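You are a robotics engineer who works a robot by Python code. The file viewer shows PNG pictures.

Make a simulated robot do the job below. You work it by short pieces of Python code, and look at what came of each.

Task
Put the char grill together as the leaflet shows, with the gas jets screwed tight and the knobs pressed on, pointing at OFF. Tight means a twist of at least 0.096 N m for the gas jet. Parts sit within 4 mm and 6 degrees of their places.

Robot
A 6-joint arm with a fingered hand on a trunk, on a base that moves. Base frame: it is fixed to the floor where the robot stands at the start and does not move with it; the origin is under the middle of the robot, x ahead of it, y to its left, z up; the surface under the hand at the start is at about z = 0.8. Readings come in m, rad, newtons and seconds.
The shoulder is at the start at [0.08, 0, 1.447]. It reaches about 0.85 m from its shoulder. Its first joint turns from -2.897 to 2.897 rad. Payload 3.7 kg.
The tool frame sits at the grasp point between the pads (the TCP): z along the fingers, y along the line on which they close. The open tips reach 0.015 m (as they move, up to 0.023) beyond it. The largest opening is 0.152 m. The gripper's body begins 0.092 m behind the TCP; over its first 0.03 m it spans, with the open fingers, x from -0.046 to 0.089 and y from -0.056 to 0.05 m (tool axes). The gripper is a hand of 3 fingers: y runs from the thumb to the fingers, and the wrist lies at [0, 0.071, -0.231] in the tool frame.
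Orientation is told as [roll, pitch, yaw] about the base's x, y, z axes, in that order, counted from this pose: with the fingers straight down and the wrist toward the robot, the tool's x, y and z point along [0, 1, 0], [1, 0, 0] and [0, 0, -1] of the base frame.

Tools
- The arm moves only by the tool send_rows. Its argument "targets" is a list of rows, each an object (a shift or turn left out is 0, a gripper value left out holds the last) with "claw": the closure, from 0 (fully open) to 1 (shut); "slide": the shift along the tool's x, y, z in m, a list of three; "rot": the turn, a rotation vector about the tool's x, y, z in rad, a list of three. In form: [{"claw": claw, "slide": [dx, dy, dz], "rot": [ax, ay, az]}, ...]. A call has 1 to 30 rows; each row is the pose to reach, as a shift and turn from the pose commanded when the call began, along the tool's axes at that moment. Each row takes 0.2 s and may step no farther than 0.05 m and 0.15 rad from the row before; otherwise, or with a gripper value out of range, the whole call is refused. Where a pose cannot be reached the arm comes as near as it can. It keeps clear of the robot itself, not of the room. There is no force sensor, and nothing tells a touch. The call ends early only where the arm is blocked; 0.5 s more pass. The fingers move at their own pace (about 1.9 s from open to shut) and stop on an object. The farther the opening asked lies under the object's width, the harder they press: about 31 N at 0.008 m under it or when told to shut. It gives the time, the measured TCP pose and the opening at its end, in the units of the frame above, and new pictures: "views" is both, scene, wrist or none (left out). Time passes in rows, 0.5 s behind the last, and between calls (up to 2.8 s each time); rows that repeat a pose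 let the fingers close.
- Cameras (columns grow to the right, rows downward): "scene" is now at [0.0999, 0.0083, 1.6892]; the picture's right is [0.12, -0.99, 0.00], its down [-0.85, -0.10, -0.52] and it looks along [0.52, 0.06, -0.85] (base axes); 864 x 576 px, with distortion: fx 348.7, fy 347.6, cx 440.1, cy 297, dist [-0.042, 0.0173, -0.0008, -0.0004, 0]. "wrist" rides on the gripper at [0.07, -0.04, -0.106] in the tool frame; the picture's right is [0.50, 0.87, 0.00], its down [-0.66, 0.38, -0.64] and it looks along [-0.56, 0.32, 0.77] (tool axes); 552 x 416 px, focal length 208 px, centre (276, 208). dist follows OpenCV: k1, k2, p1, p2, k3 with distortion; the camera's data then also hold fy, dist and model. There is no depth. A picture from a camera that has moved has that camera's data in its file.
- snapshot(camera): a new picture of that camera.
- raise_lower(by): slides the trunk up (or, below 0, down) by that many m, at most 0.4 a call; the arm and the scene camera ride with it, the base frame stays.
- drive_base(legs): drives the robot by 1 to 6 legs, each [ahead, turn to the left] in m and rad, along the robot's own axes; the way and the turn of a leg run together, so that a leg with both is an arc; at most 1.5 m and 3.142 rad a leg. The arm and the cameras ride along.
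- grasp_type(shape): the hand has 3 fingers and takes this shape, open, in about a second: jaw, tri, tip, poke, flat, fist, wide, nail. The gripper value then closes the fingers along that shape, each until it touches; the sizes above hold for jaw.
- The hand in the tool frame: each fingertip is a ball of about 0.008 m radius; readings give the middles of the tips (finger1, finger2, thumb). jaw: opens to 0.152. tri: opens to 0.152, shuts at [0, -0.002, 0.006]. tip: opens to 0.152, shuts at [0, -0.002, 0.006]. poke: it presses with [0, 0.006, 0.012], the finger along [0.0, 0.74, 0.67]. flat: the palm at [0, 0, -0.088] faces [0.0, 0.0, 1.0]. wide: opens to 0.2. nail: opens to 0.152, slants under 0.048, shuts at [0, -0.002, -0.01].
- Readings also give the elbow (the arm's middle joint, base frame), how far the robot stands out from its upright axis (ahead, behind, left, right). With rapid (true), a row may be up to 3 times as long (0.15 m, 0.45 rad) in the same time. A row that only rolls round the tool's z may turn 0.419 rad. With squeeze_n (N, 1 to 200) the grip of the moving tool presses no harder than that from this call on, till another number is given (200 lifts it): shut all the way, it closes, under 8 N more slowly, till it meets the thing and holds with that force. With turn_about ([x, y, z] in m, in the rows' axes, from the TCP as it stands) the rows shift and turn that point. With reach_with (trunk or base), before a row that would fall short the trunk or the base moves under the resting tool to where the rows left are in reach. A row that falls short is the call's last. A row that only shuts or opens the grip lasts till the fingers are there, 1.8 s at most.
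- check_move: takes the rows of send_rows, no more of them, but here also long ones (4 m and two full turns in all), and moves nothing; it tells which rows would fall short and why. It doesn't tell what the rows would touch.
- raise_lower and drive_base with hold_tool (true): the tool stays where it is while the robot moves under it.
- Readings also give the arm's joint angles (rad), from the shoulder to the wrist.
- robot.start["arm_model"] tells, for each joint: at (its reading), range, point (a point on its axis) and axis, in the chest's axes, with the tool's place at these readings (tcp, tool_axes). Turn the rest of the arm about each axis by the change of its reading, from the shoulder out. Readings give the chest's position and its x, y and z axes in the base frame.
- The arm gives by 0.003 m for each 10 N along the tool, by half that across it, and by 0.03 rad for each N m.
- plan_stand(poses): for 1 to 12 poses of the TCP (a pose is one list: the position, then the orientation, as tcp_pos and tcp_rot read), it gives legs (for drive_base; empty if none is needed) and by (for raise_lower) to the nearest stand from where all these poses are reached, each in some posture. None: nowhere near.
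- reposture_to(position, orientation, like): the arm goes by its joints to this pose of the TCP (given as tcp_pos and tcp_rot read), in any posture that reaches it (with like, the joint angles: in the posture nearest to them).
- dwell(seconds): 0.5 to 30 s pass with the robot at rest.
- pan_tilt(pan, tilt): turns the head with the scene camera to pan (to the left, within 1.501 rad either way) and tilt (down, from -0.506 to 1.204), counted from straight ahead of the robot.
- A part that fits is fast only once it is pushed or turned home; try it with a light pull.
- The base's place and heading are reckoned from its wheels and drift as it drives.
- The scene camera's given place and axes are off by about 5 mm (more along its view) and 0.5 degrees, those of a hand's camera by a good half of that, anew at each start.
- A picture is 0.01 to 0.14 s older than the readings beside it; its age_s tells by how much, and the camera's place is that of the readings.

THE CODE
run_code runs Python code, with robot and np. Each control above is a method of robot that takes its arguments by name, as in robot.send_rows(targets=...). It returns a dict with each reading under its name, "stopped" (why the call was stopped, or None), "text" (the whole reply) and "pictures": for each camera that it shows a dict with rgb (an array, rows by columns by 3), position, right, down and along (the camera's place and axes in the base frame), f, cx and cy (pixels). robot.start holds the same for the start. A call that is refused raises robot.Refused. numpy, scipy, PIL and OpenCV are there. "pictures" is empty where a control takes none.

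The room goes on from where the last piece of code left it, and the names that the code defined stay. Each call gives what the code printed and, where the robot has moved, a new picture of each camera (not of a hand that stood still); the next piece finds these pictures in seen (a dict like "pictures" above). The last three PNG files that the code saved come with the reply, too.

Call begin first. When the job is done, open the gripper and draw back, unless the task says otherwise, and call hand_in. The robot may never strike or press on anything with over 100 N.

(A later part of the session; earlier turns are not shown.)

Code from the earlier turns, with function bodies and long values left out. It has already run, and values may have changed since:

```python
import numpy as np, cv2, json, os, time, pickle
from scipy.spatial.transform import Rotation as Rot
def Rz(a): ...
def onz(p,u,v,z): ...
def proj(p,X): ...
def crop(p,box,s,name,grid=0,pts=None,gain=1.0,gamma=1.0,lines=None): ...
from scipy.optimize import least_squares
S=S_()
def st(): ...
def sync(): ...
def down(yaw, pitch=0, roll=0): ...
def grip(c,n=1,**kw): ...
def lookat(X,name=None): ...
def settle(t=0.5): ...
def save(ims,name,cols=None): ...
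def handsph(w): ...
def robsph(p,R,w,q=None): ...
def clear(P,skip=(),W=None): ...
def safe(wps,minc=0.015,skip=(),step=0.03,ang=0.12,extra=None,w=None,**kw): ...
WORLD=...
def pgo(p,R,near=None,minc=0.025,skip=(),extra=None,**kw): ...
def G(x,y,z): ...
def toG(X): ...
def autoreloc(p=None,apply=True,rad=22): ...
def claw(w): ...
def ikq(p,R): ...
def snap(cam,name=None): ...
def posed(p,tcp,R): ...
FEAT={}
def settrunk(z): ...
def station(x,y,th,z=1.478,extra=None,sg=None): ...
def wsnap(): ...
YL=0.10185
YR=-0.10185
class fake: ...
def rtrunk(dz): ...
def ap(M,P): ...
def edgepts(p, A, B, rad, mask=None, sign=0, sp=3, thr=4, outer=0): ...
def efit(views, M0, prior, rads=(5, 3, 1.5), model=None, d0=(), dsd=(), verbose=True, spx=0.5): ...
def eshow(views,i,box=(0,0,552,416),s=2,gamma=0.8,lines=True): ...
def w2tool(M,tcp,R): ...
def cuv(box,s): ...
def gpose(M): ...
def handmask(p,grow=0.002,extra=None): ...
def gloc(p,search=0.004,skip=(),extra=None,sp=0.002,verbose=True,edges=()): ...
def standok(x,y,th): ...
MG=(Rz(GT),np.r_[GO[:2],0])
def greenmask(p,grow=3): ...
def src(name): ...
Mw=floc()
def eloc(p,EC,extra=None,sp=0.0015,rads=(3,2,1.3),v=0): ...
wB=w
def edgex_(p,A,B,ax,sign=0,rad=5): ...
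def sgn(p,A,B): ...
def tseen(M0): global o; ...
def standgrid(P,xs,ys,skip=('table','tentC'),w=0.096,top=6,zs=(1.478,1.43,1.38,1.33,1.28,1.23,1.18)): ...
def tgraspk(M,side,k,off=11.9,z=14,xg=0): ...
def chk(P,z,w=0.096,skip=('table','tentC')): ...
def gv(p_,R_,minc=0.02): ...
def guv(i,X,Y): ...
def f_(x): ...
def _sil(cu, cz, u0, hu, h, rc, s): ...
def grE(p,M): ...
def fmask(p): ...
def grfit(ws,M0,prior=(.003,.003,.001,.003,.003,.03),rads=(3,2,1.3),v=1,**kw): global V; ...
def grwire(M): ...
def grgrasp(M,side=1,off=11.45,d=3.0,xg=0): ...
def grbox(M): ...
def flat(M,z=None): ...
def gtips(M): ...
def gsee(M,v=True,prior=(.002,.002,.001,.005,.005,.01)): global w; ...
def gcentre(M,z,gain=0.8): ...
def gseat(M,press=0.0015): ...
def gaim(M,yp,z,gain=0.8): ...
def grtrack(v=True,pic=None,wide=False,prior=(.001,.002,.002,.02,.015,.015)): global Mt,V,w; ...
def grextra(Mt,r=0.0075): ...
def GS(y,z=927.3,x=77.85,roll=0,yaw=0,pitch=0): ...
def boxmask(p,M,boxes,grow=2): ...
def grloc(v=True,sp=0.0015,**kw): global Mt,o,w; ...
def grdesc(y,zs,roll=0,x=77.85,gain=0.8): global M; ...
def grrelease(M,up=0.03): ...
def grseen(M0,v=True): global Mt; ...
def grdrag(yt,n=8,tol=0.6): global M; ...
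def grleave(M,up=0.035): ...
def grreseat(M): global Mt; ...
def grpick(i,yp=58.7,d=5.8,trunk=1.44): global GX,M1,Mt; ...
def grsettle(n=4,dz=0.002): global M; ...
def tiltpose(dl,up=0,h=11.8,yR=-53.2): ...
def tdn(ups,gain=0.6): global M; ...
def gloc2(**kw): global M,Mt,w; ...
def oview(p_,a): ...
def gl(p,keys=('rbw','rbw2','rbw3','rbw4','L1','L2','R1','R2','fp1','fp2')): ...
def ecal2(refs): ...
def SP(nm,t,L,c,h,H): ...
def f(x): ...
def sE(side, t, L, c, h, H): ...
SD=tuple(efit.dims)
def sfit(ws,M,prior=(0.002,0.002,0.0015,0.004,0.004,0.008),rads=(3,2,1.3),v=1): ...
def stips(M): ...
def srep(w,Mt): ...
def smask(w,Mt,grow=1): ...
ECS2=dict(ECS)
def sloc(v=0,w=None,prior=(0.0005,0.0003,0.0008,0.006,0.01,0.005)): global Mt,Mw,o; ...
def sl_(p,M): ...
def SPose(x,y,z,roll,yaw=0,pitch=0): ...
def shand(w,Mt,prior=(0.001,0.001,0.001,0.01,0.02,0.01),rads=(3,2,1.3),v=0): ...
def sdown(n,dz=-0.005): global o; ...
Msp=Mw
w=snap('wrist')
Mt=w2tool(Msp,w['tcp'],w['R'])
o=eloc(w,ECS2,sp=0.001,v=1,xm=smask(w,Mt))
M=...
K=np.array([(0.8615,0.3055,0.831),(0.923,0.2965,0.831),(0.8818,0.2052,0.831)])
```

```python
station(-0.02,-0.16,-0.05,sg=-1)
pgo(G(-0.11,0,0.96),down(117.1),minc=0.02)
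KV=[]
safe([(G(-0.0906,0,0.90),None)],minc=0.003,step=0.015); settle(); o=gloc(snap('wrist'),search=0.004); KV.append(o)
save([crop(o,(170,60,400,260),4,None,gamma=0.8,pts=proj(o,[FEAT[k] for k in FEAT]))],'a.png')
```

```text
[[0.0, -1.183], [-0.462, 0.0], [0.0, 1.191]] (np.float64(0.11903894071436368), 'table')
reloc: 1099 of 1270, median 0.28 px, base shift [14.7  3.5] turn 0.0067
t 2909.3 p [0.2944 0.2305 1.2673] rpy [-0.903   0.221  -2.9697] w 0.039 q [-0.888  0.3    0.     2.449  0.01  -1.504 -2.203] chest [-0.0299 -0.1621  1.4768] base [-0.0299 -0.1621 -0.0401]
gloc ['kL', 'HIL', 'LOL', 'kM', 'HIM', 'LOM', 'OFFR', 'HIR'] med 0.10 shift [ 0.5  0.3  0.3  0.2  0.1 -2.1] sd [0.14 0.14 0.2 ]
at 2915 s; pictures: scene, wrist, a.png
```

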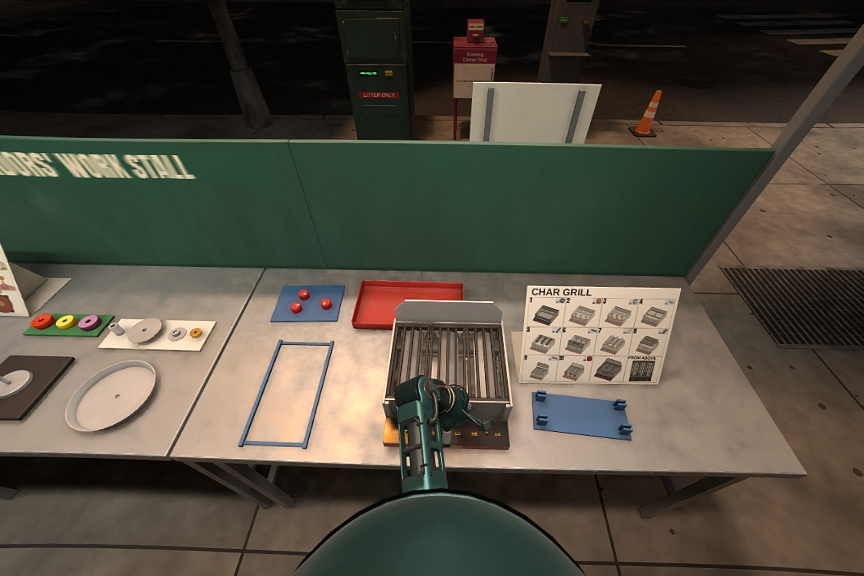

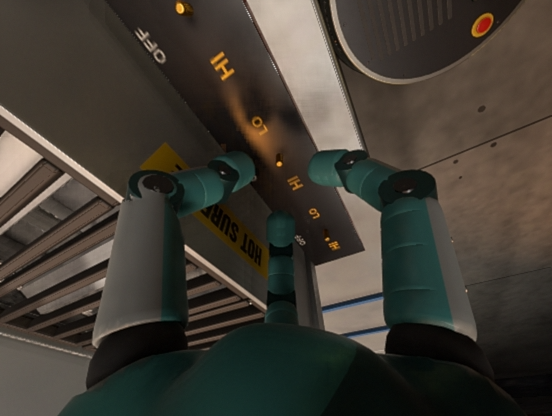

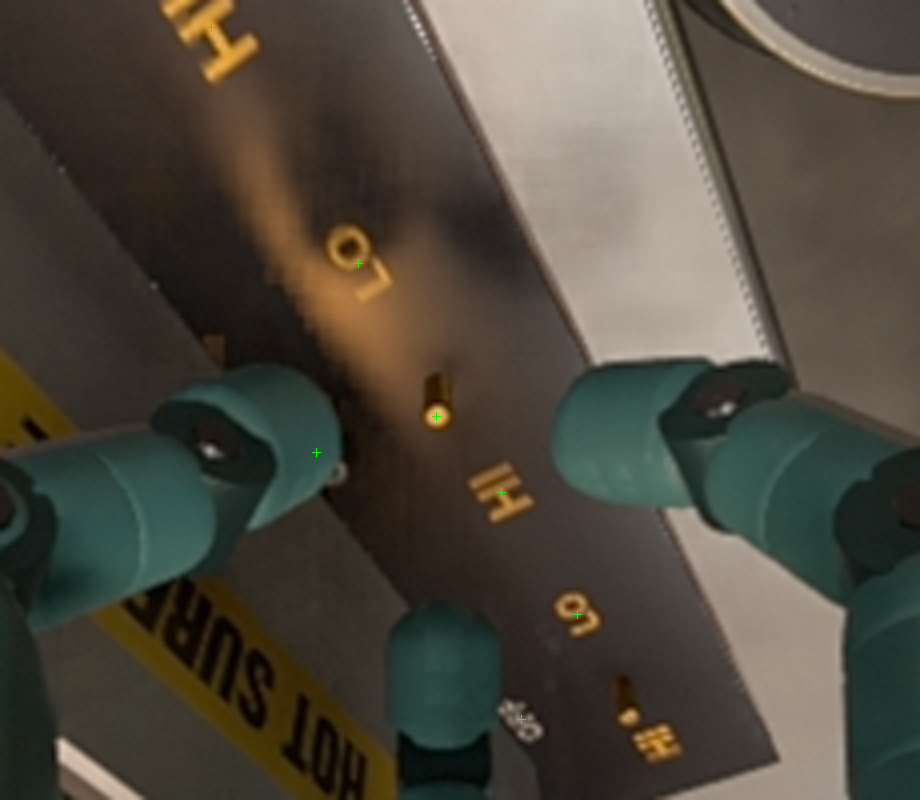

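```python
grip(claw(0.034),2)
e=G(-0.0906,0,0.868)-o['tcp']
safe([(S.pc+e,None)],minc=0.002,skip=('gstem',),step=0.008); settle(); o=gloc(snap('wrist'),search=0.003); KV.append(o); print(np.round(toG(o['tcp'])*1000,1),np.round((S.p-S.pc)*1000,1))
a=crop(o,(255,160,305,215),12,None,gamma=0.7); b=crop(KV[0],(160,0,210,40),12,None,gamma=0.7)
save([a,b],'a.png')
```

```text
gloc ['kL', 'OFFL', 'HIL', 'LOL', 'kM', 'HIM', 'LOM', 'OFFR', 'HIR'] med 0.10 shift [ 0.2  0.8 -0.1  0.7  0.2 -2.1] sd [0.1  0.09 0.15]
[-90.2  -0.9 868.4] [-0.5 -0.6 -1.3]
at 2918 s; pictures: scene, wrist, a.png
```

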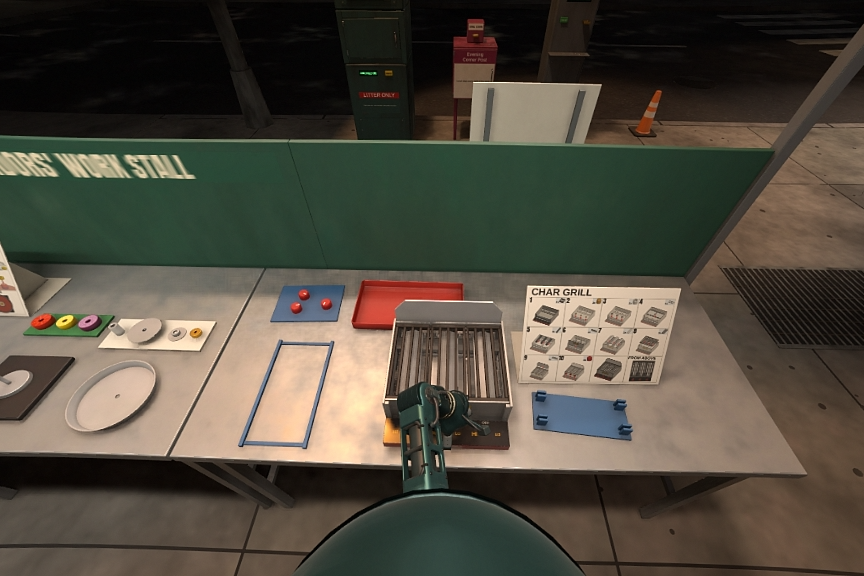

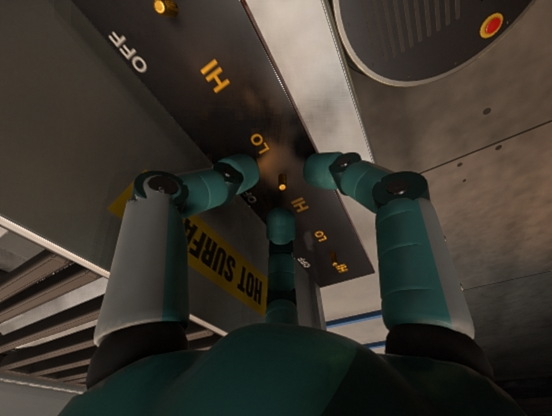

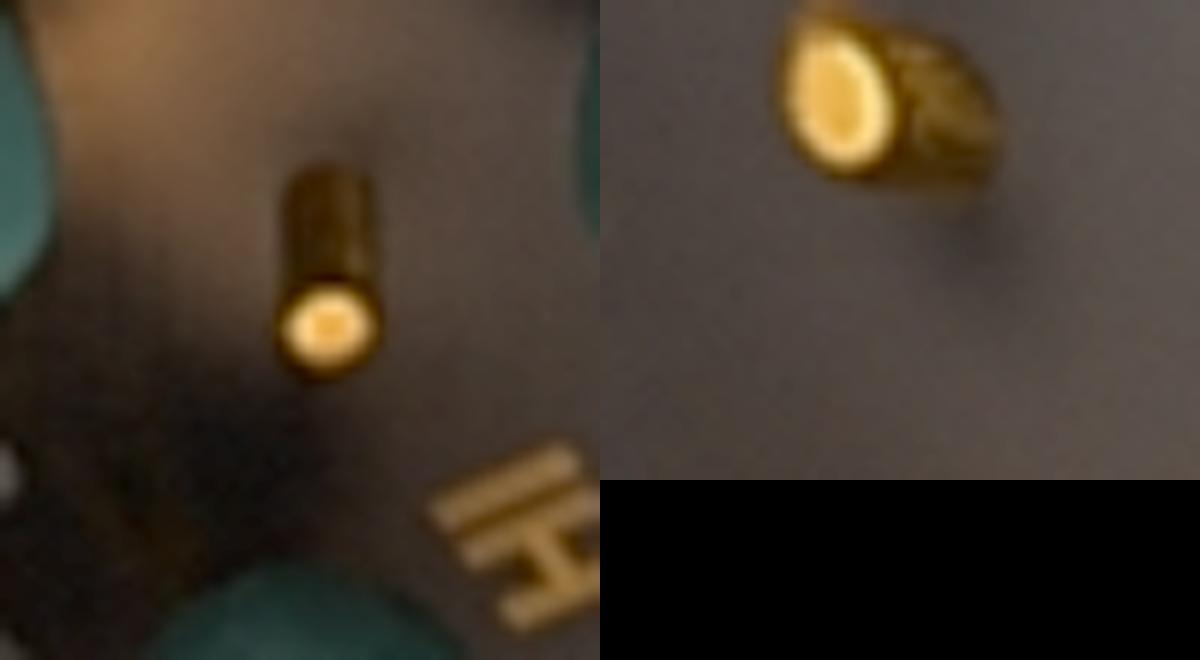

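```python
safe([(S.pc+[0,0,0.05],None),(G(-0.12,0,0.98),None)],minc=0.002,skip=('gstem',),step=0.015)
for b in [(0.335,0.06),(0.3,0.1),(0.3,0.15),(0.25,0.15),(0.28,0.2),(0.33,0.12)]: print(b,round(standok(b[0],b[1],-0.05),3))
sc=autoreloc(lookat([0.88,0.27,0.83]))
save([crop(sc,(int(proj(sc,K[0])[0,0])-50,int(proj(sc,K[0])[0,1])-45,int(proj(sc,K[0])[0,0])+70,int(proj(sc,K[0])[0,1])+35),8,None,pts=proj(sc,K))],'a.png')
```

```text
(0.335, 0.06) 0.065
(0.3, 0.1) 0.034
(0.3, 0.15) -0.015
(0.25, 0.15) 0.009
(0.28, 0.2) -0.048
(0.33, 0.12) 0.011
reloc: 1296 of 1490, median 0.34 px, base shift [ 0.4 -0.1] turn -0.0003
at 2922 s; pictures: scene, wrist, a.png
```

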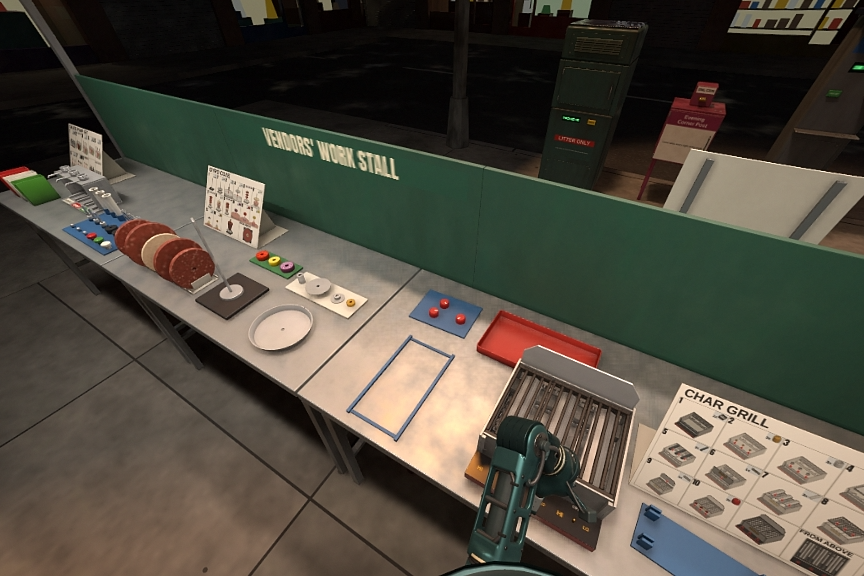

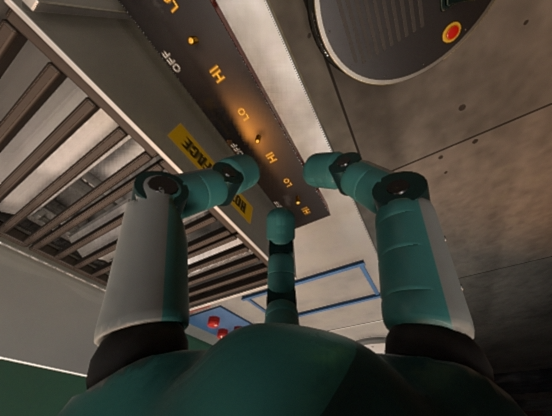

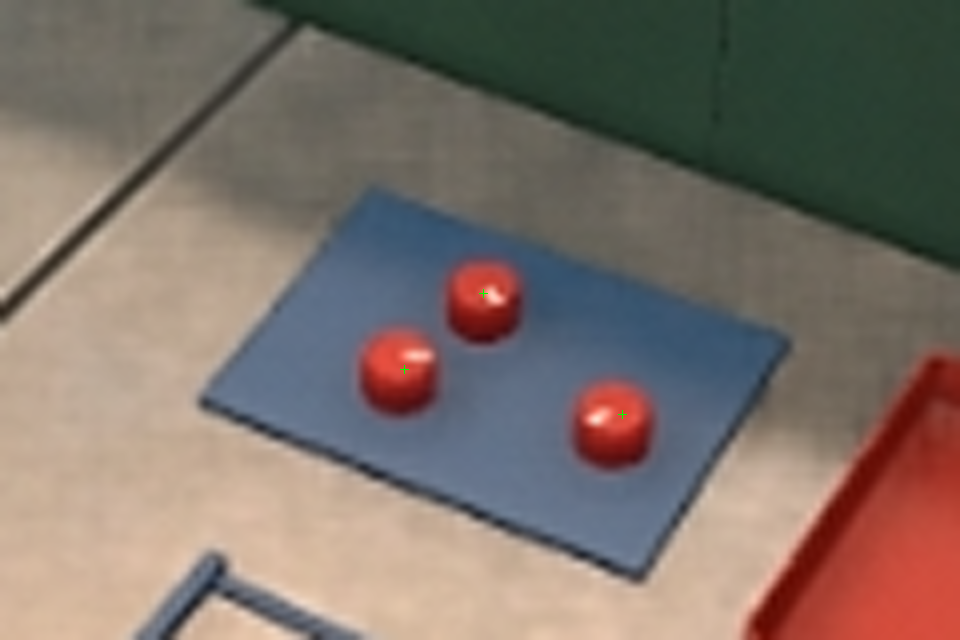

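```python
uv=cuv((int(proj(sc,K[0])[0,0])-50,int(proj(sc,K[0])[0,1])-45),8)
K=np.array([onz(sc,uv(*a),0.831) for a in ((399,358),(484,289),(613,411))]); print(K)
for b in [(0.335,0.06),(0.3,0.03),(0.335,-0.02)]:
  for z in (1.478,1.40,1.33,1.25):
    with fake(b[0],b[1],-0.05,z):
        print(b,z,[[ (round(float(m),2),round(float(q[3]),2)) for q,m in (ikq(np.r_[k[:2],zz],down(yw)) for zz in (0.822,0.90))] for k,yw in zip(K,(60,2,-93))])
```

```text
Traceback (most recent call last):
  File "code375", line 2, in <module>
    K=np.array([onz(sc,uv(*a),0.831) for a in ((399,358),(484,289),(613,411))]); print(K)
                ~~~^^^^^^^^^^^^^^^^^
TypeError: onz() missing 1 required positional argument: 'z'
at 2922 s; pictures: none, as the robot has not moved
```

```python
K=np.array([onz(sc,*uv(*a),0.831) for a in ((399,358),(484,289),(613,411))]); print(K)
for b in [(0.335,0.06),(0.3,0.03),(0.335,-0.02)]:
  for z in (1.478,1.40,1.33,1.25):
    with fake(b[0],b[1],-0.05,z):
        print(b,z,[[ (round(float(m),2),round(float(q[3]),2)) for q,m in (ikq(np.r_[k[:2],zz],down(yw)) for zz in (0.822,0.90))] for k,yw in zip(K,(60,2,-93))])
```

```text
[[0.8664 0.311  0.831 ]
 [0.9255 0.2973 0.831 ]
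 [0.8817 0.2094 0.831 ]]
(0.335, 0.06) 1.478 [[(-1.0, -0.1), (-1.0, 0.02)], [(-1.0, -0.1), (-1.0, -0.08)], [(-1.0, -0.1), (0.73, 0.78)]]
(0.335, 0.06) 1.4 [[(-1.0, 0.02), (-1.0, 0.19)], [(-1.0, -0.08), (-1.0, 0.12)], [(0.73, 0.78), (0.47, 1.18)]]
(0.335, 0.06) 1.33 [[(-1.0, 0.18), (-1.0, 0.59)], [(-1.0, 0.1), (-1.0, 0.22)], [(0.49, 1.15), (0.28, 1.39)]]
(0.335, 0.06) 1.25 [[(-1.0, -0.11), (-0.34, 0.67)], [(-1.0, 0.22), (-1.0, 0.47)], [(0.27, 1.39), (0.09, 1.54)]]
(0.3, 0.03) 1.478 [[(-1.0, -0.1), (-1.0, -0.1)], [(-1.0, -0.1), (-1.0, -0.1)], [(-1.0, -0.1), (-1.0, 0.62)]]
(0.3, 0.03) 1.4 [[(-1.0, -0.1), (-1.0, 0.1)], [(-1.0, -0.1), (-1.0, 0.02)], [(-1.0, 0.62), (0.61, 0.87)]]
(0.3, 0.03) 1.33 [[(-1.0, 0.09), (-1.0, 0.22)], [(-1.0, 0.0), (-1.0, 0.15)], [(0.63, 0.83), (0.4, 1.13)]]
(0.3, 0.03) 1.25 [[(-1.0, 0.22), (-1.0, 0.45)], [(-1.0, 0.15), (-1.0, 0.26)], [(0.39, 1.14), (0.21, 1.3)]]
(0.335, -0.02) 1.478 [[(-1.0, -0.1), (-1.0, -0.07)], [(-1.0, -0.1), (-1.0, -0.1)], [(-1.0, -0.1), (0.48, 0.51)]]
(0.335, -0.02) 1.4 [[(-1.0, -0.07), (-1.0, 0.12)], [(-1.0, -0.1), (-1.0, 0.01)], [(0.48, 0.51), (0.61, 1.04)]]
(0.335, -0.02) 1.33 [[(-1.0, 0.11), (-1.0, 0.23)], [(-1.0, -0.01), (-1.0, 0.15)], [(0.64, 1.0), (0.41, 1.27)]]
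(0.335, -0.02) 1.25 [[(-1.0, 0.23), (-1.0, 0.48)], [(-1.0, 0.15), (-1.0, 0.26)], [(0.41, 1.27), (0.22, 1.42)]]
at 2922 s; pictures: none, as the robot has not moved
```

```python
f2=lambda p,yw:tuple(round(float(a),2) for a in (lambda q,m:(m,q[3]))(*ikq(np.array(p),down(yw))))
for b in [(0.195,0.15),(0.2,0.1),(0.12,0.1),(0.15,-0.55),(0.1,-0.5)]:
  for z in (1.478,1.42):
    with fake(b[0],b[1],-0.05,z):
        print(b,z,[[f2(G(-0.0906,y,zz),-2.9) for zz in (0.865,0.92)] for y in (0.1019,0,-0.1019)])
for z in (1.40,1.36,1.33,1.29,1.25):
    with fake(0.335,0.06,-0.05,z):
        for i in (0,1): print(z,i,[(yw,f2(np.r_[K[i,:2],0.822],yw)) for yw in (100,110,120,150,180,190,-135,-120,-90,-70,-60)])
```

```text
(0.195, 0.15) 1.478 [[(0.0, 1.46), (-0.18, 1.68)], [(0.19, 1.09), (-0.0, 1.35)], [(-1.0, -0.1), (0.27, 0.75)]]
(0.195, 0.15) 1.42 [[(-0.19, 1.69), (-0.35, 1.87)], [(-0.01, 1.36), (-0.17, 1.55)], [(0.26, 0.77), (0.06, 1.06)]]
(0.2, 0.1) 1.478 [[(-0.07, 1.59), (-0.25, 1.81)], [(0.09, 1.32), (-0.09, 1.55)], [(0.33, 0.8), (0.11, 1.13)]]
(0.2, 0.1) 1.42 [[(-0.26, 1.82), (-0.43, 2.0)], [(-0.1, 1.56), (-0.25, 1.74)], [(0.1, 1.14), (-0.06, 1.35)]]
(0.12, 0.1) 1.478 [[(-0.1, 1.36), (-0.29, 1.59)], [(0.09, 1.05), (-0.12, 1.32)], [(-1.0, -0.13), (0.14, 0.81)]]
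(0.12, 0.1) 1.42 [[(-0.3, 1.6), (-0.48, 1.78)], [(-0.13, 1.33), (-0.3, 1.52)], [(0.13, 0.83), (-0.07, 1.1)]]
(0.15, -0.55) 1.478 [[(-1.0, -0.1), (-1.0, -0.1)], [(0.29, 0.82), (0.08, 1.14)], [(0.06, 1.31), (-0.12, 1.55)]]
(0.15, -0.55) 1.42 [[(-1.0, -0.1), (0.21, 0.69)], [(0.07, 1.15), (-0.1, 1.37)], [(-0.13, 1.56), (-0.29, 1.74)]]
(0.1, -0.5) 1.478 [[(-1.0, -0.1), (0.3, 0.33)], [(0.19, 0.87), (-0.02, 1.18)], [(-0.03, 1.29), (-0.22, 1.52)]]
(0.1, -0.5) 1.42 [[(0.28, 0.32), (0.07, 0.85)], [(-0.03, 1.19), (-0.21, 1.4)], [(-0.23, 1.53), (-0.4, 1.72)]]
1.4 0 [(100, (-1.0, -0.1)), (110, (-1.0, -0.1)), (120, (-1.0, -0.1)), (150, (0.55, 0.59)), (180, (0.66, 0.89)), (190, (0.41, 0.94)), (-135, (0.3, 0.95)), (-120, (0.68, 0.89)), (-90, (0.54, 0.57)), (-70, (-1.0, 0.52)), (-60, (-1.0, -0.1))]
1.4 1 [(100, (-1.0, -0.1)), (110, (-1.0, -0.1)), (120, (-1.0, -0.1)), (150, (-1.0, -0.1)), (180, (-1.0, 0.33)), (190, (0.3, 0.33)), (-135, (-1.0, 0.19)), (-120, (-1.0, 0.6)), (-90, (-1.0, -0.1)), (-70, (-1.0, -0.1)), (-60, (-1.0, -0.1))]
1.36 0 [(100, (-1.0, -0.1)), (110, (-1.0, -0.15)), (120, (0.29, 0.32)), (150, (0.74, 0.89)), (180, (0.56, 1.1)), (190, (0.34, 1.14)), (-135, (0.24, 1.15)), (-120, (0.58, 1.1)), (-90, (0.73, 0.88)), (-70, (0.57, 0.61)), (-60, (0.17, 0.2))]
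1.36 1 [(100, (-1.0, -0.1)), (110, (-1.0, -0.1)), (120, (-1.0, -0.1)), (150, (-1.0, 0.34)), (180, (0.55, 0.74)), (190, (0.29, 0.79)), (-135, (0.4, 0.77)), (-120, (0.62, 0.66)), (-90, (-1.0, -0.1)), (-70, (-1.0, -0.1)), (-60, (-1.0, -0.1))]
1.33 0 [(100, (-1.0, 0.18)), (110, (0.41, 0.48)), (120, (0.43, 0.69)), (150, (0.64, 1.03)), (180, (0.51, 1.22)), (190, (0.3, 1.26)), (-135, (0.21, 1.27)), (-120, (0.53, 1.22)), (-90, (0.63, 1.03)), (-70, (0.48, 0.82)), (-60, (0.43, 0.67))]
1.33 1 [(100, (-1.0, -0.1)), (110, (-1.0, -0.1)), (120, (-1.0, -0.1)), (150, (0.58, 0.62)), (180, (0.48, 0.91)), (190, (0.24, 0.95)), (-135, (0.35, 0.94)), (-120, (0.69, 0.85)), (-90, (0.34, 0.38)), (-70, (-1.0, -0.1)), (-60, (-1.0, -0.1))]
1.29 0 [(100, (0.19, 0.63)), (110, (0.23, 0.78)), (120, (0.29, 0.9)), (150, (0.52, 1.18)), (180, (0.45, 1.35)), (190, (0.26, 1.39)), (-135, (0.18, 1.4)), (-120, (0.47, 1.35)), (-90, (0.51, 1.18)), (-70, (0.35, 1.0)), (-60, (0.28, 0.89))]
1.29 1 [(100, (-1.0, -0.06)), (110, (-1.0, -0.08)), (120, (-1.0, 0.28)), (150, (0.7, 0.85)), (180, (0.41, 1.08)), (190, (0.2, 1.11)), (-135, (0.29, 1.1)), (-120, (0.6, 1.03)), (-90, (0.64, 0.74)), (-70, (-1.0, 0.17)), (-60, (-1.0, -0.08))]
1.25 0 [(100, (0.05, 0.83)), (110, (0.11, 0.94)), (120, (0.18, 1.05)), (150, (0.41, 1.3)), (180, (0.4, 1.46)), (190, (0.22, 1.49)), (-135, (0.15, 1.5)), (-120, (0.42, 1.46)), (-90, (0.4, 1.29)), (-70, (0.24, 1.13)), (-60, (0.17, 1.04))]
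1.25 1 [(100, (-1.0, 0.08)), (110, (-1.0, 0.21)), (120, (0.41, 0.6)), (150, (0.57, 1.0)), (180, (0.36, 1.2)), (190, (0.17, 1.23)), (-135, (0.25, 1.22)), (-120, (0.54, 1.15)), (-90, (0.51, 0.91)), (-70, (0.41, 0.62)), (-60, (0.13, 0.17))]
at 2922 s; pictures: none, as the robot has not moved
```

```python
for i in range(3):
    WORLD['K%d'%(i+1)]=(np.r_[K[i,:2],0.8165],np.array([0.0165,0.0165,0.0145]),np.eye(3))
print(WORLD['mat'])
station(0.33,0.05,-0.05,z=1.478,sg=1)
print(S.base)
```

```text
(array([0.899 , 0.278 , 0.8025]), array([0.089 , 0.115 , 0.0025]), array([[1., 0., 0.],
       [0., 1., 0.],
       [0., 0., 1.]]))
[[0.0, 0.699], [0.353, 0.0], [0.0, -0.709], [0.08, 0.0]] (np.float64(0.07243909648347764), 'table')
reloc: 660 of 799, median 0.45 px, base shift [-5.5  4.7] turn -0.0052
t 2939.2 p [0.7609 0.3498 1.2644] rpy [ 0.904   0.227  -1.5882] w 0.0339 q [-0.899  0.291  0.     2.447  0.002 -1.489  2.201] chest [0.3255 0.0516 1.4769] base [ 0.3255  0.0516 -0.0354]
[ 0.3255  0.0516 -0.0354]
at 2939 s; pictures: scene, wrist
```

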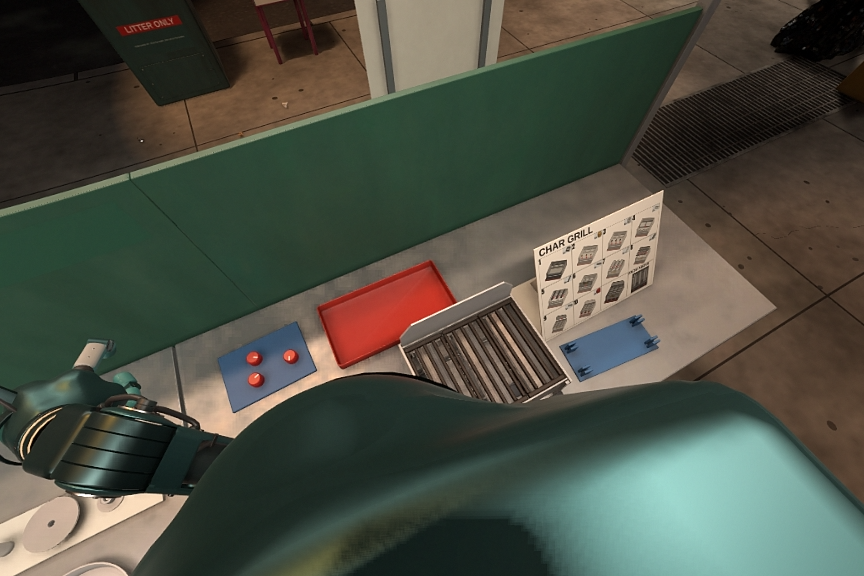

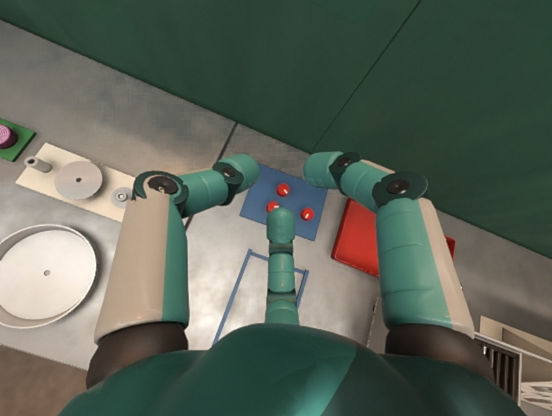

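```python
grip(claw(0.06),2)
pgo([0.86,0.22,1.03],down(-100)); settrunk(1.36)
NV=[]
for p,yw in (([0.882,0.209,0.875],-93),([0.84,0.27,0.875],-110),([0.83,0.2,0.865],-130),([0.85,0.23,0.875],-75)):
    safe([(p,down(yw))],minc=0.012); settle(); NV.append(wsnap())
st(); save([w['rgb'] for w in NV],'a.png',2)
```

```text
t 2953.0 p [0.8503 0.2318 0.8759] rpy [-0.002  -0.002  -1.3092] w 0.0599 q [-0.276  0.572  0.     1.183  0.707 -1.726  1.676] chest [0.3242 0.0519 1.36  ] base [ 0.3242  0.0519 -0.0354]
at 2953 s; pictures: scene, wrist, a.png
```

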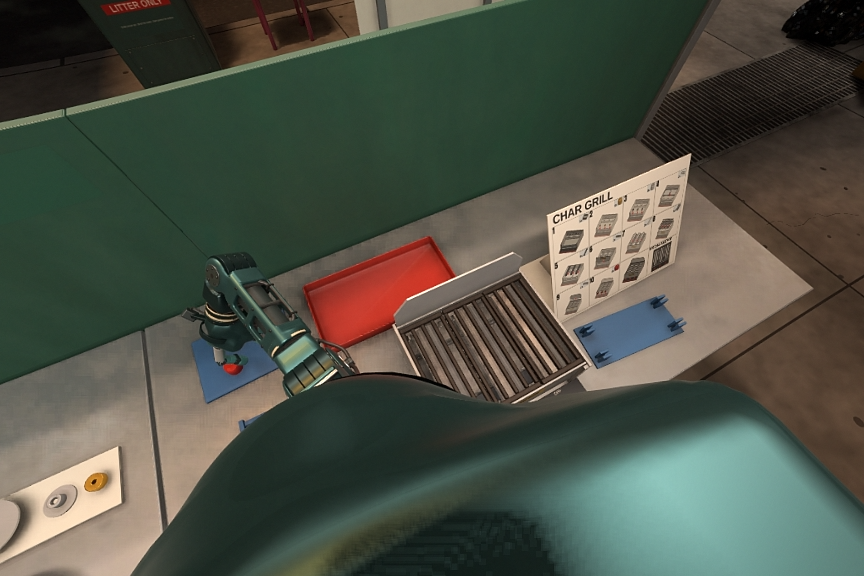

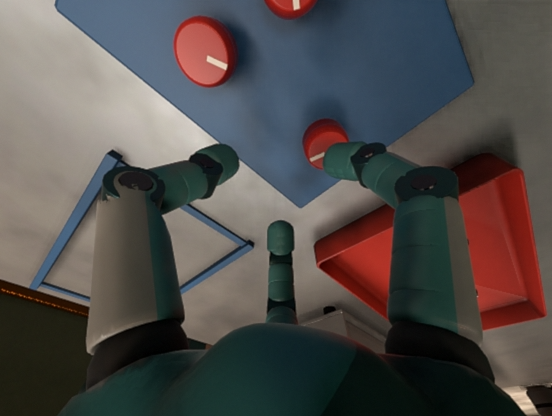

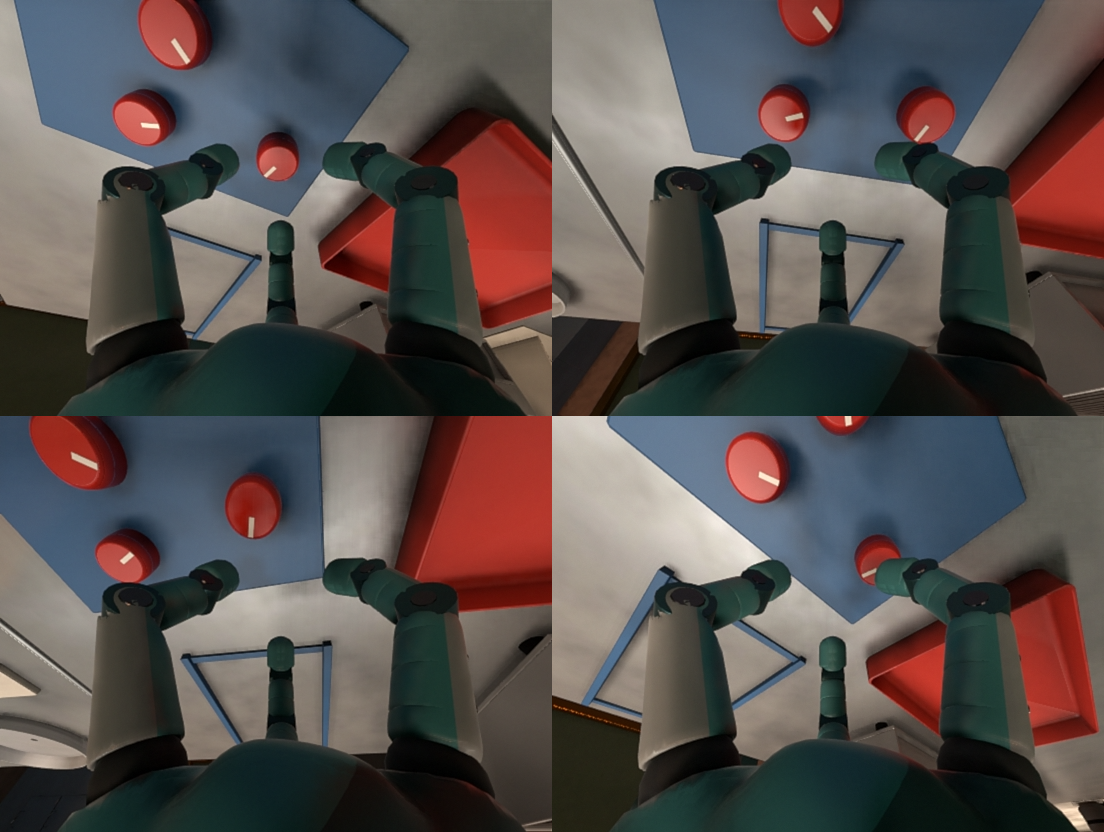

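```python
save([crop(NV[0],(245,120,315,190),8,None,grid=10,gamma=0.8),crop(NV[0],(108,82,182,152),8,None,grid=10,gamma=0.8),crop(NV[2],(92,105,166,175),8,None,grid=10,gamma=0.8),
      crop(NV[2],(25,0,135,80),5.4,None,grid=10,gamma=0.8),crop(NV[2],(218,55,292,127),8,None,grid=10,gamma=0.8),crop(NV[1],(338,80,412,150),8,None,grid=10,gamma=0.8)],'a.png',3)
```

```text
at 2953 s; pictures: a.png
```

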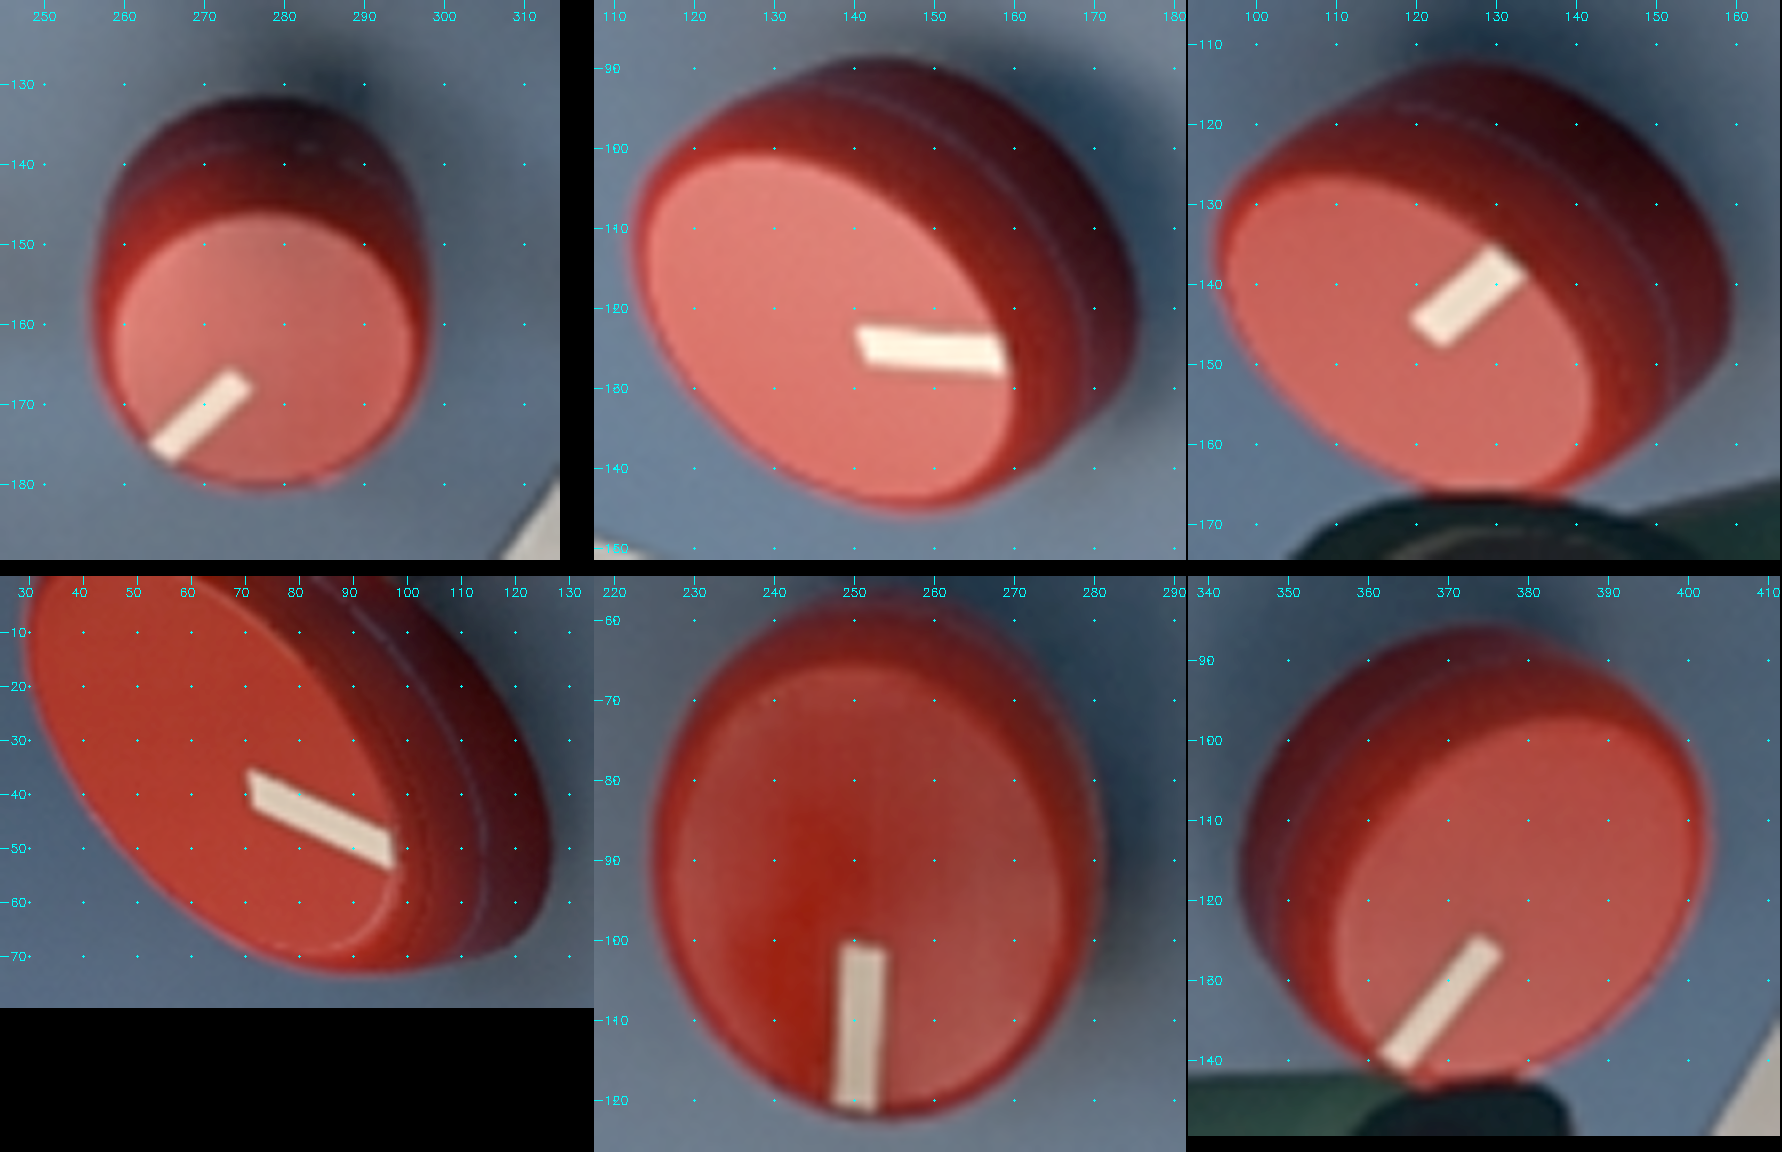

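```python
code='''
KA=np.radians(np.arange(0,360,12.))
def krings(r0,r1,h1,r2,h2,H,*a):
    return np.vstack([np.c_[r*np.cos(KA),r*np.sin(KA),np.full(len(KA),-h)] for r,h in ((r0,0),(r1,h1),(r2,h2),(r2,H))])
def kedges(p,M,d,sil=True,top=True):
    n=len(KA); P=krings(*d); hull=cv2.convexHull(proj(p,ap(M,P)).astype(np.float32),returnPoints=False).ravel()
    prs=[(a,b) for a,b in zip(hull,np.roll(hull,-1)) if a>=n and b>=n] if sil else []
    U=proj(p,ap(M,P)); H_=U[hull].astype(np.float32)
    tops=[(i,(i+1)%n) for i in range(n) if cv2.pointPolygonTest(H_,tuple(map(float,(U[i]+U[(i+1)%n])/2)),True)>1.8] if top else []
    def E(*d_):
        d_=d_ if len(d_) else d; P=krings(*d_); x0,b=d_[6],d_[7]; x1=d_[0]-0.8
        return [((x0+.6,b,0),(x1,b,0)),((x0+.6,-b,0),(x1,-b,0)),((x0,-b+.6,0),(x0,b-.6,0))]+[(P[a],P[b]) for a,b in prs+tops]
    return E
def kwhite(p,X,z,r=0.02):
    # place and direction of the white pointer on the plane z
    U=proj(p,X+r*np.c_[np.cos(KA),np.sin(KA),0*KA]); m=np.zeros(p['rgb'].shape[:2],np.uint8); cv2.fillConvexPoly(m,np.round(U).astype(np.int32),1)
    im=p['rgb'].astype(int); red=((im[...,0]>im[...,1]*1.45)&(im[...,0]>im[...,2]*1.45)&(m>0)).astype(np.uint8)
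    hull=np.zeros_like(m); cv2.fillConvexPoly(hull,cv2.convexHull(cv2.findNonZero(red)),1); hull=cv2.erode(hull,np.ones((3,3),np.uint8))
    g=im[...,1]*(hull>0); thr=(g.max()+np.median(g[hull>0]))/2; v,u=np.nonzero(g>thr)
    Q=np.array([onz(p,a,b,z) for a,b in zip(u,v)])[:,:2]; c=Q.mean(0); ax=np.linalg.svd(Q-c)[2][0]; ax*=np.sign(ax@(c-X[:2]))
    return np.r_[c-ax*0.0093,z],np.arctan2(ax[1],ax[0])
def kmask(p): return greenmask(p,2)|handmask(p,grow=0.0).astype(bool)
def kfit(ws,M,prior=(0.002,0.002,0.0007,0.003,0.003,0.08),rads=(2.5,1.5),v=1,dsd=None,mask=kmask):
    kfit.V=[(w,kedges(w,M,KD),mask(w)) for w in ws]
    return efit(kfit.V,M,prior,rads=rads,verbose=v,**({} if dsd is None else dict(d0=KD,dsd=dsd)))
def kpose(M): return np.round(M[1]*1000,1),round(float(np.degrees(np.arctan2(M[0][1,0],M[0][0,0]))),1),np.round(np.degrees(M[0][:2,2]),1)
'''
open('lib39.py','w').write(code); exec(code)
KD=(15,16.5,2.5,17.5,13,27,3.5,1.5)
KM=[]
for i,vs in ((0,(0,1,2,3)),(1,(0,1,2)),(2,(0,1,2))):
    r=[kwhite(NV[j],K[i],0.831) for j in vs]; print(i,[(np.round(a[:2]*1000,1),round(float(np.degrees(b)),1)) for a,b in r])
    KM.append((Rz(np.median([b for a,b in r])),np.median([a for a,b in r],0)))
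for it in range(2):
    for i,vs in ((0,(0,1,2,3)),(2,(0,1,2))):
        KM[i]=kfit([NV[j] for j in vs],KM[i],prior=(0.002,0.002,0.002,0.003,0.003,0.08),dsd=(1,1,1.5,1,4,4,1,.5),rads=(3,2,1.5) if it==0 else (1.5,)); print(kpose(KM[i])); KD=tuple(efit.dims)
save([eshow(kfit.V,0,(245,120,315,190),8),eshow(kfit.V,1,(338,80,412,150),8),eshow(kfit.V,2,(218,55,292,127),8)],'a.png')
```

```text
0 [(array([867. , 312.1]), -68.1), (array([866.5, 312.7]), -67.6), (array([865.7, 311.4]), -68.9), (array([866.4, 313.4]), -67.9)]
1 [(array([928. , 299.4]), -124.0), (array([927.5, 300. ]), -124.4), (array([926.4, 298.7]), -125.0)]
2 [(array([883.8, 209.5]), 161.8), (array([882.9, 210.5]), 161.9), (array([882.2, 209.4]), 162.6)]
efit d [-0.8  0.6 -3.2] [ 0.05 -0.06 -1.  ] dims [15.1 15.2  1.3 18.3  9.8 22.7  2.7  1.6] sd [0.1 0.1 0.2] [0.14 0.14 0.42] [0.  0.1 0.4 0.1 0.7 0.2 0.2 0.1]
(array([865.7, 313. , 827.8]), -69.0, array([-0.1, -0.1]))
efit d [-1.2  0.  -2.6] [-0.09  0.18 -0.  ] dims [15.  15.2  1.3 17.6  4.2 25.   2.9  1.6] sd [0.1 0.  0.2] [0.15 0.15 0.57] [0.1 1.  1.5 0.1 0.5 0.4 0.2 0.1]
(array([881.7, 209.5, 828.4]), 161.9, array([0.2, 0.1]))
efit d [ 0.1 -0.  -0.1] [ 0.02 -0.14 -0.12] dims [15.  15.2  1.3 18.1  7.2 22.8  2.6  1.6] sd [0.1 0.1 0.2] [0.14 0.14 0.45] [0.  1.  1.5 0.1 0.3 0.2 0.2 0.1]
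(array([865.7, 312.9, 827.7]), -69.1, array([-0.2, -0.1]))
efit d [0.  0.  0.1] [-0.14  0.1   0.  ] dims [15.  15.2  1.3 17.6  4.3 25.3  2.7  1.6] sd [0.  0.  0.2] [0.14 0.14 0.53] [0.  1.  1.5 0.1 0.4 0.4 0.2 0.1]
(array([881.7, 209.5, 828.5]), 161.9, array([0.3, 0.2]))
at 2953 s; pictures: a.png
```

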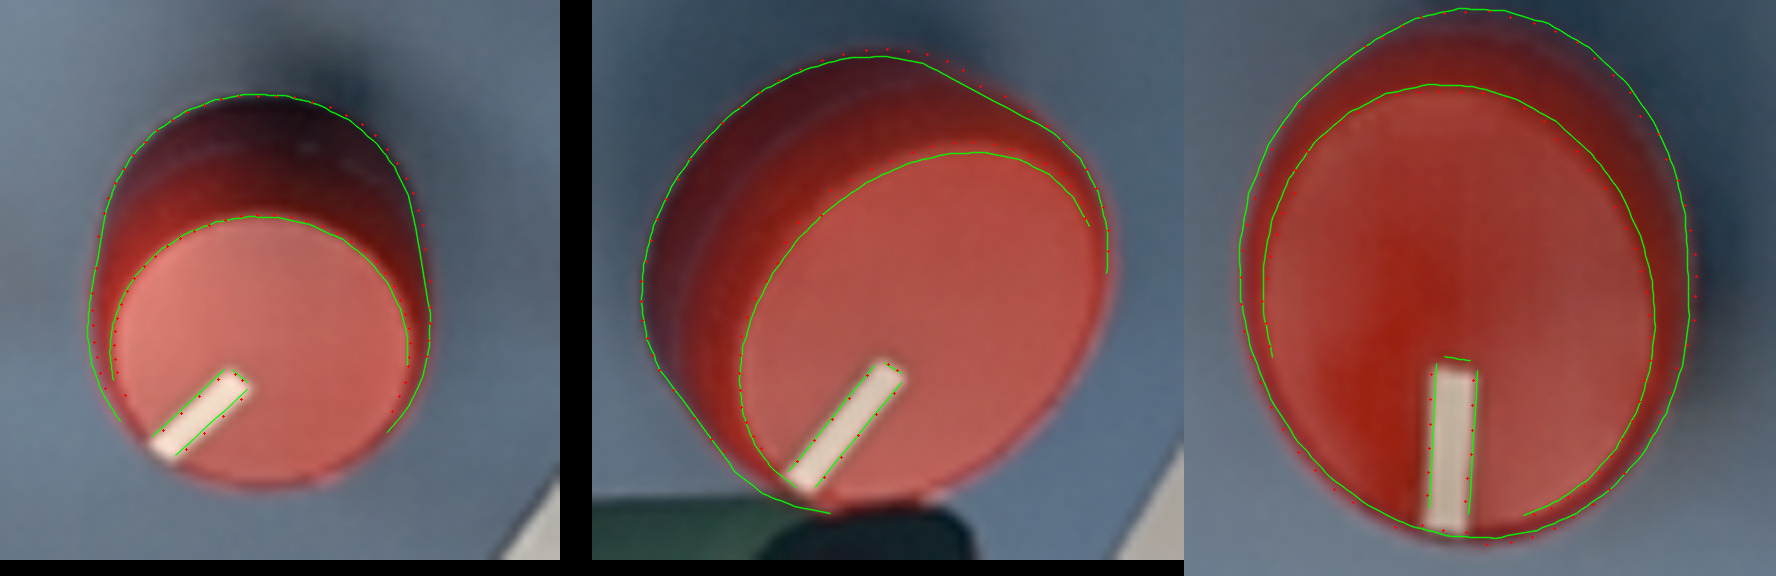

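```python
for p,yw in (([0.83,0.28,0.86],-95),([0.86,0.27,0.862],-135),([0.90,0.225,0.865],-135),([0.82,0.17,0.86],-90)):
    safe([(p,down(yw))],minc=0.010); settle(); NV.append(wsnap())
KM[1]=kfit([NV[j] for j in (0,1,2)],(KM[1][0],np.r_[KM[1][1][:2]-[0.0005,0],0.8281]),rads=(4,2,1.5))
def kBA(NV,KM,KD,rad=2.0,DV=None):
    DV=np.zeros((len(NV),6)) if DV is None else DV; obs=[]
    mk=lambda w,x:posed(w,w['tcp']+x[:3],Rot.from_rotvec(x[3:]).as_matrix()@w['R'])
    for vi,w0 in enumerate(NV):
        w=mk(w0,DV[vi]); m=kmask(w)
        for ki,M in enumerate(KM):
            if (M[1]-w['position'])@w['along']<0.05: continue
            E=kedges(w,M,KD); I=[];T=[];U=[];N=[]
            for ei,ed in enumerate(E()):
                for t,u,n,g in edgepts(w,*ap(M,ed[:2]),rad,m,thr=3): I.append(ei);T.append(t);U.append(u);N.append(n)
            if len(I)>20: obs.append((vi,ki,E,np.array(I),np.array(T)[:,None],np.array(U),np.array(N)))
    sd=np.r_[np.tile([0.002,0.002,0.05],3),0.002,[1,1.5,1.5,1,3,3,1,.5],np.tile([0.0005]*3+[0.002]*3,len(NV))]
    def un(y):
        x=y*sd; Ms=[(Rz(x[3*k+2])@flat(KM[k])[0],np.r_[KM[k][1][:2]+x[3*k:3*k+2],KM[0][1][2]+x[9]]) for k in range(3)]
        return Ms,np.array(KD)+x[10:18],x[18:].reshape(-1,6)
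    def f(y):
        Ms,d,dv=un(y); W=[mk(w,a) for w,a in zip(NV,dv)]; r=[]
        for vi,ki,E,I,T,U,N in obs:
            e=np.array(E(*d),float)[I]; r.append(((proj(W[vi],ap(Ms[ki],e[:,0]+T*(e[:,1]-e[:,0])))-U)*N).sum(1))
        r=np.concatenate(r); f.r=r; return np.r_[np.sign(r)*0.5*np.sqrt(np.log1p((r/0.5)**2))/0.6,y]
    s=least_squares(f,np.r_[np.zeros(18),DV.ravel()]/sd); f(s.x); e=np.sqrt(np.diag(np.linalg.inv(s.jac.T@s.jac)))*sd
    Ms,d,dv=un(s.x); print(len(obs),'med %.2f'%np.median(np.abs(f.r)),'dims',np.round(d,2),'sd',np.round(e[10:18],2),'z sd %.2f'%(e[9]*1000),[kpose(M)[:2] for M in Ms])
    return Ms,tuple(d),dv
KD=(15,16.5,2.0,17.9,12,24,2.8,1.6); KM[0]=(KM[0][0],np.r_[KM[0][1][:2],0.8281]); KM=[(M[0],np.r_[M[1][:2],0.8281]) for M in KM]; DV=None
for rad in (3,2,1.3): KM,KD,DV=kBA(NV,KM,KD,rad,DV)
print(np.round(DV*1000,1))
```

```text
efit d [0.3 0.  0.5] [-0.14 -0.06 -0.95] dims [] sd [0.  0.  0.1] [0.13 0.14 0.39] []
22 med 0.20 dims [15.09 16.85  2.39 17.96 10.8  23.2   2.84  1.6 ] sd [0.06 0.09 0.19 0.07 0.45 0.16 0.07 0.03] z sd 0.52 [(array([866.1, 312.6, 829.5]), -69.2), (array([927.1, 299.6, 829.5]), -125.0), (array([882. , 209.8, 829.5]), 162.2)]
22 med 0.18 dims [15.02 16.93  2.47 17.95 10.4  23.05  2.83  1.6 ] sd [0.06 0.08 0.18 0.07 0.44 0.15 0.08 0.03] z sd 0.51 [(array([866.2, 312.5, 829.5]), -69.1), (array([927.1, 299.5, 829.5]), -125.1), (array([882. , 209.9, 829.5]), 162.3)]
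22 med 0.16 dims [14.98 16.94  2.24 17.95 10.49 22.92  2.81  1.61] sd [0.05 0.08 0.16 0.07 0.45 0.15 0.08 0.03] z sd 0.51 [(array([866.2, 312.5, 829.5]), -69.2), (array([927.1, 299.5, 829.5]), -125.3), (array([882. , 209.9, 829.5]), 162.3)]
[[-0.4  0.3  0.   0.5  0.7  0.3]
 [-0.2  0.   0.6 -0.3 -0.2 -0.6]
 [ 0.7  0.1  0.5  1.1 -1.7 -1.7]
 [-0.4 -0.6  0.   0.1 -0.2 -0.6]
 [ 0.4  0.2 -0.2 -0.4 -1.2 -0.6]
 [ 0.  -0.  -0.1 -0.2  2.1  1.7]
 [ 0.2 -0.2 -0.5 -0.6 -0.8  1.1]
 [-0.4  0.2 -0.4  0.3  1.2  1. ]]
at 2961 s; pictures: scene, wrist
```

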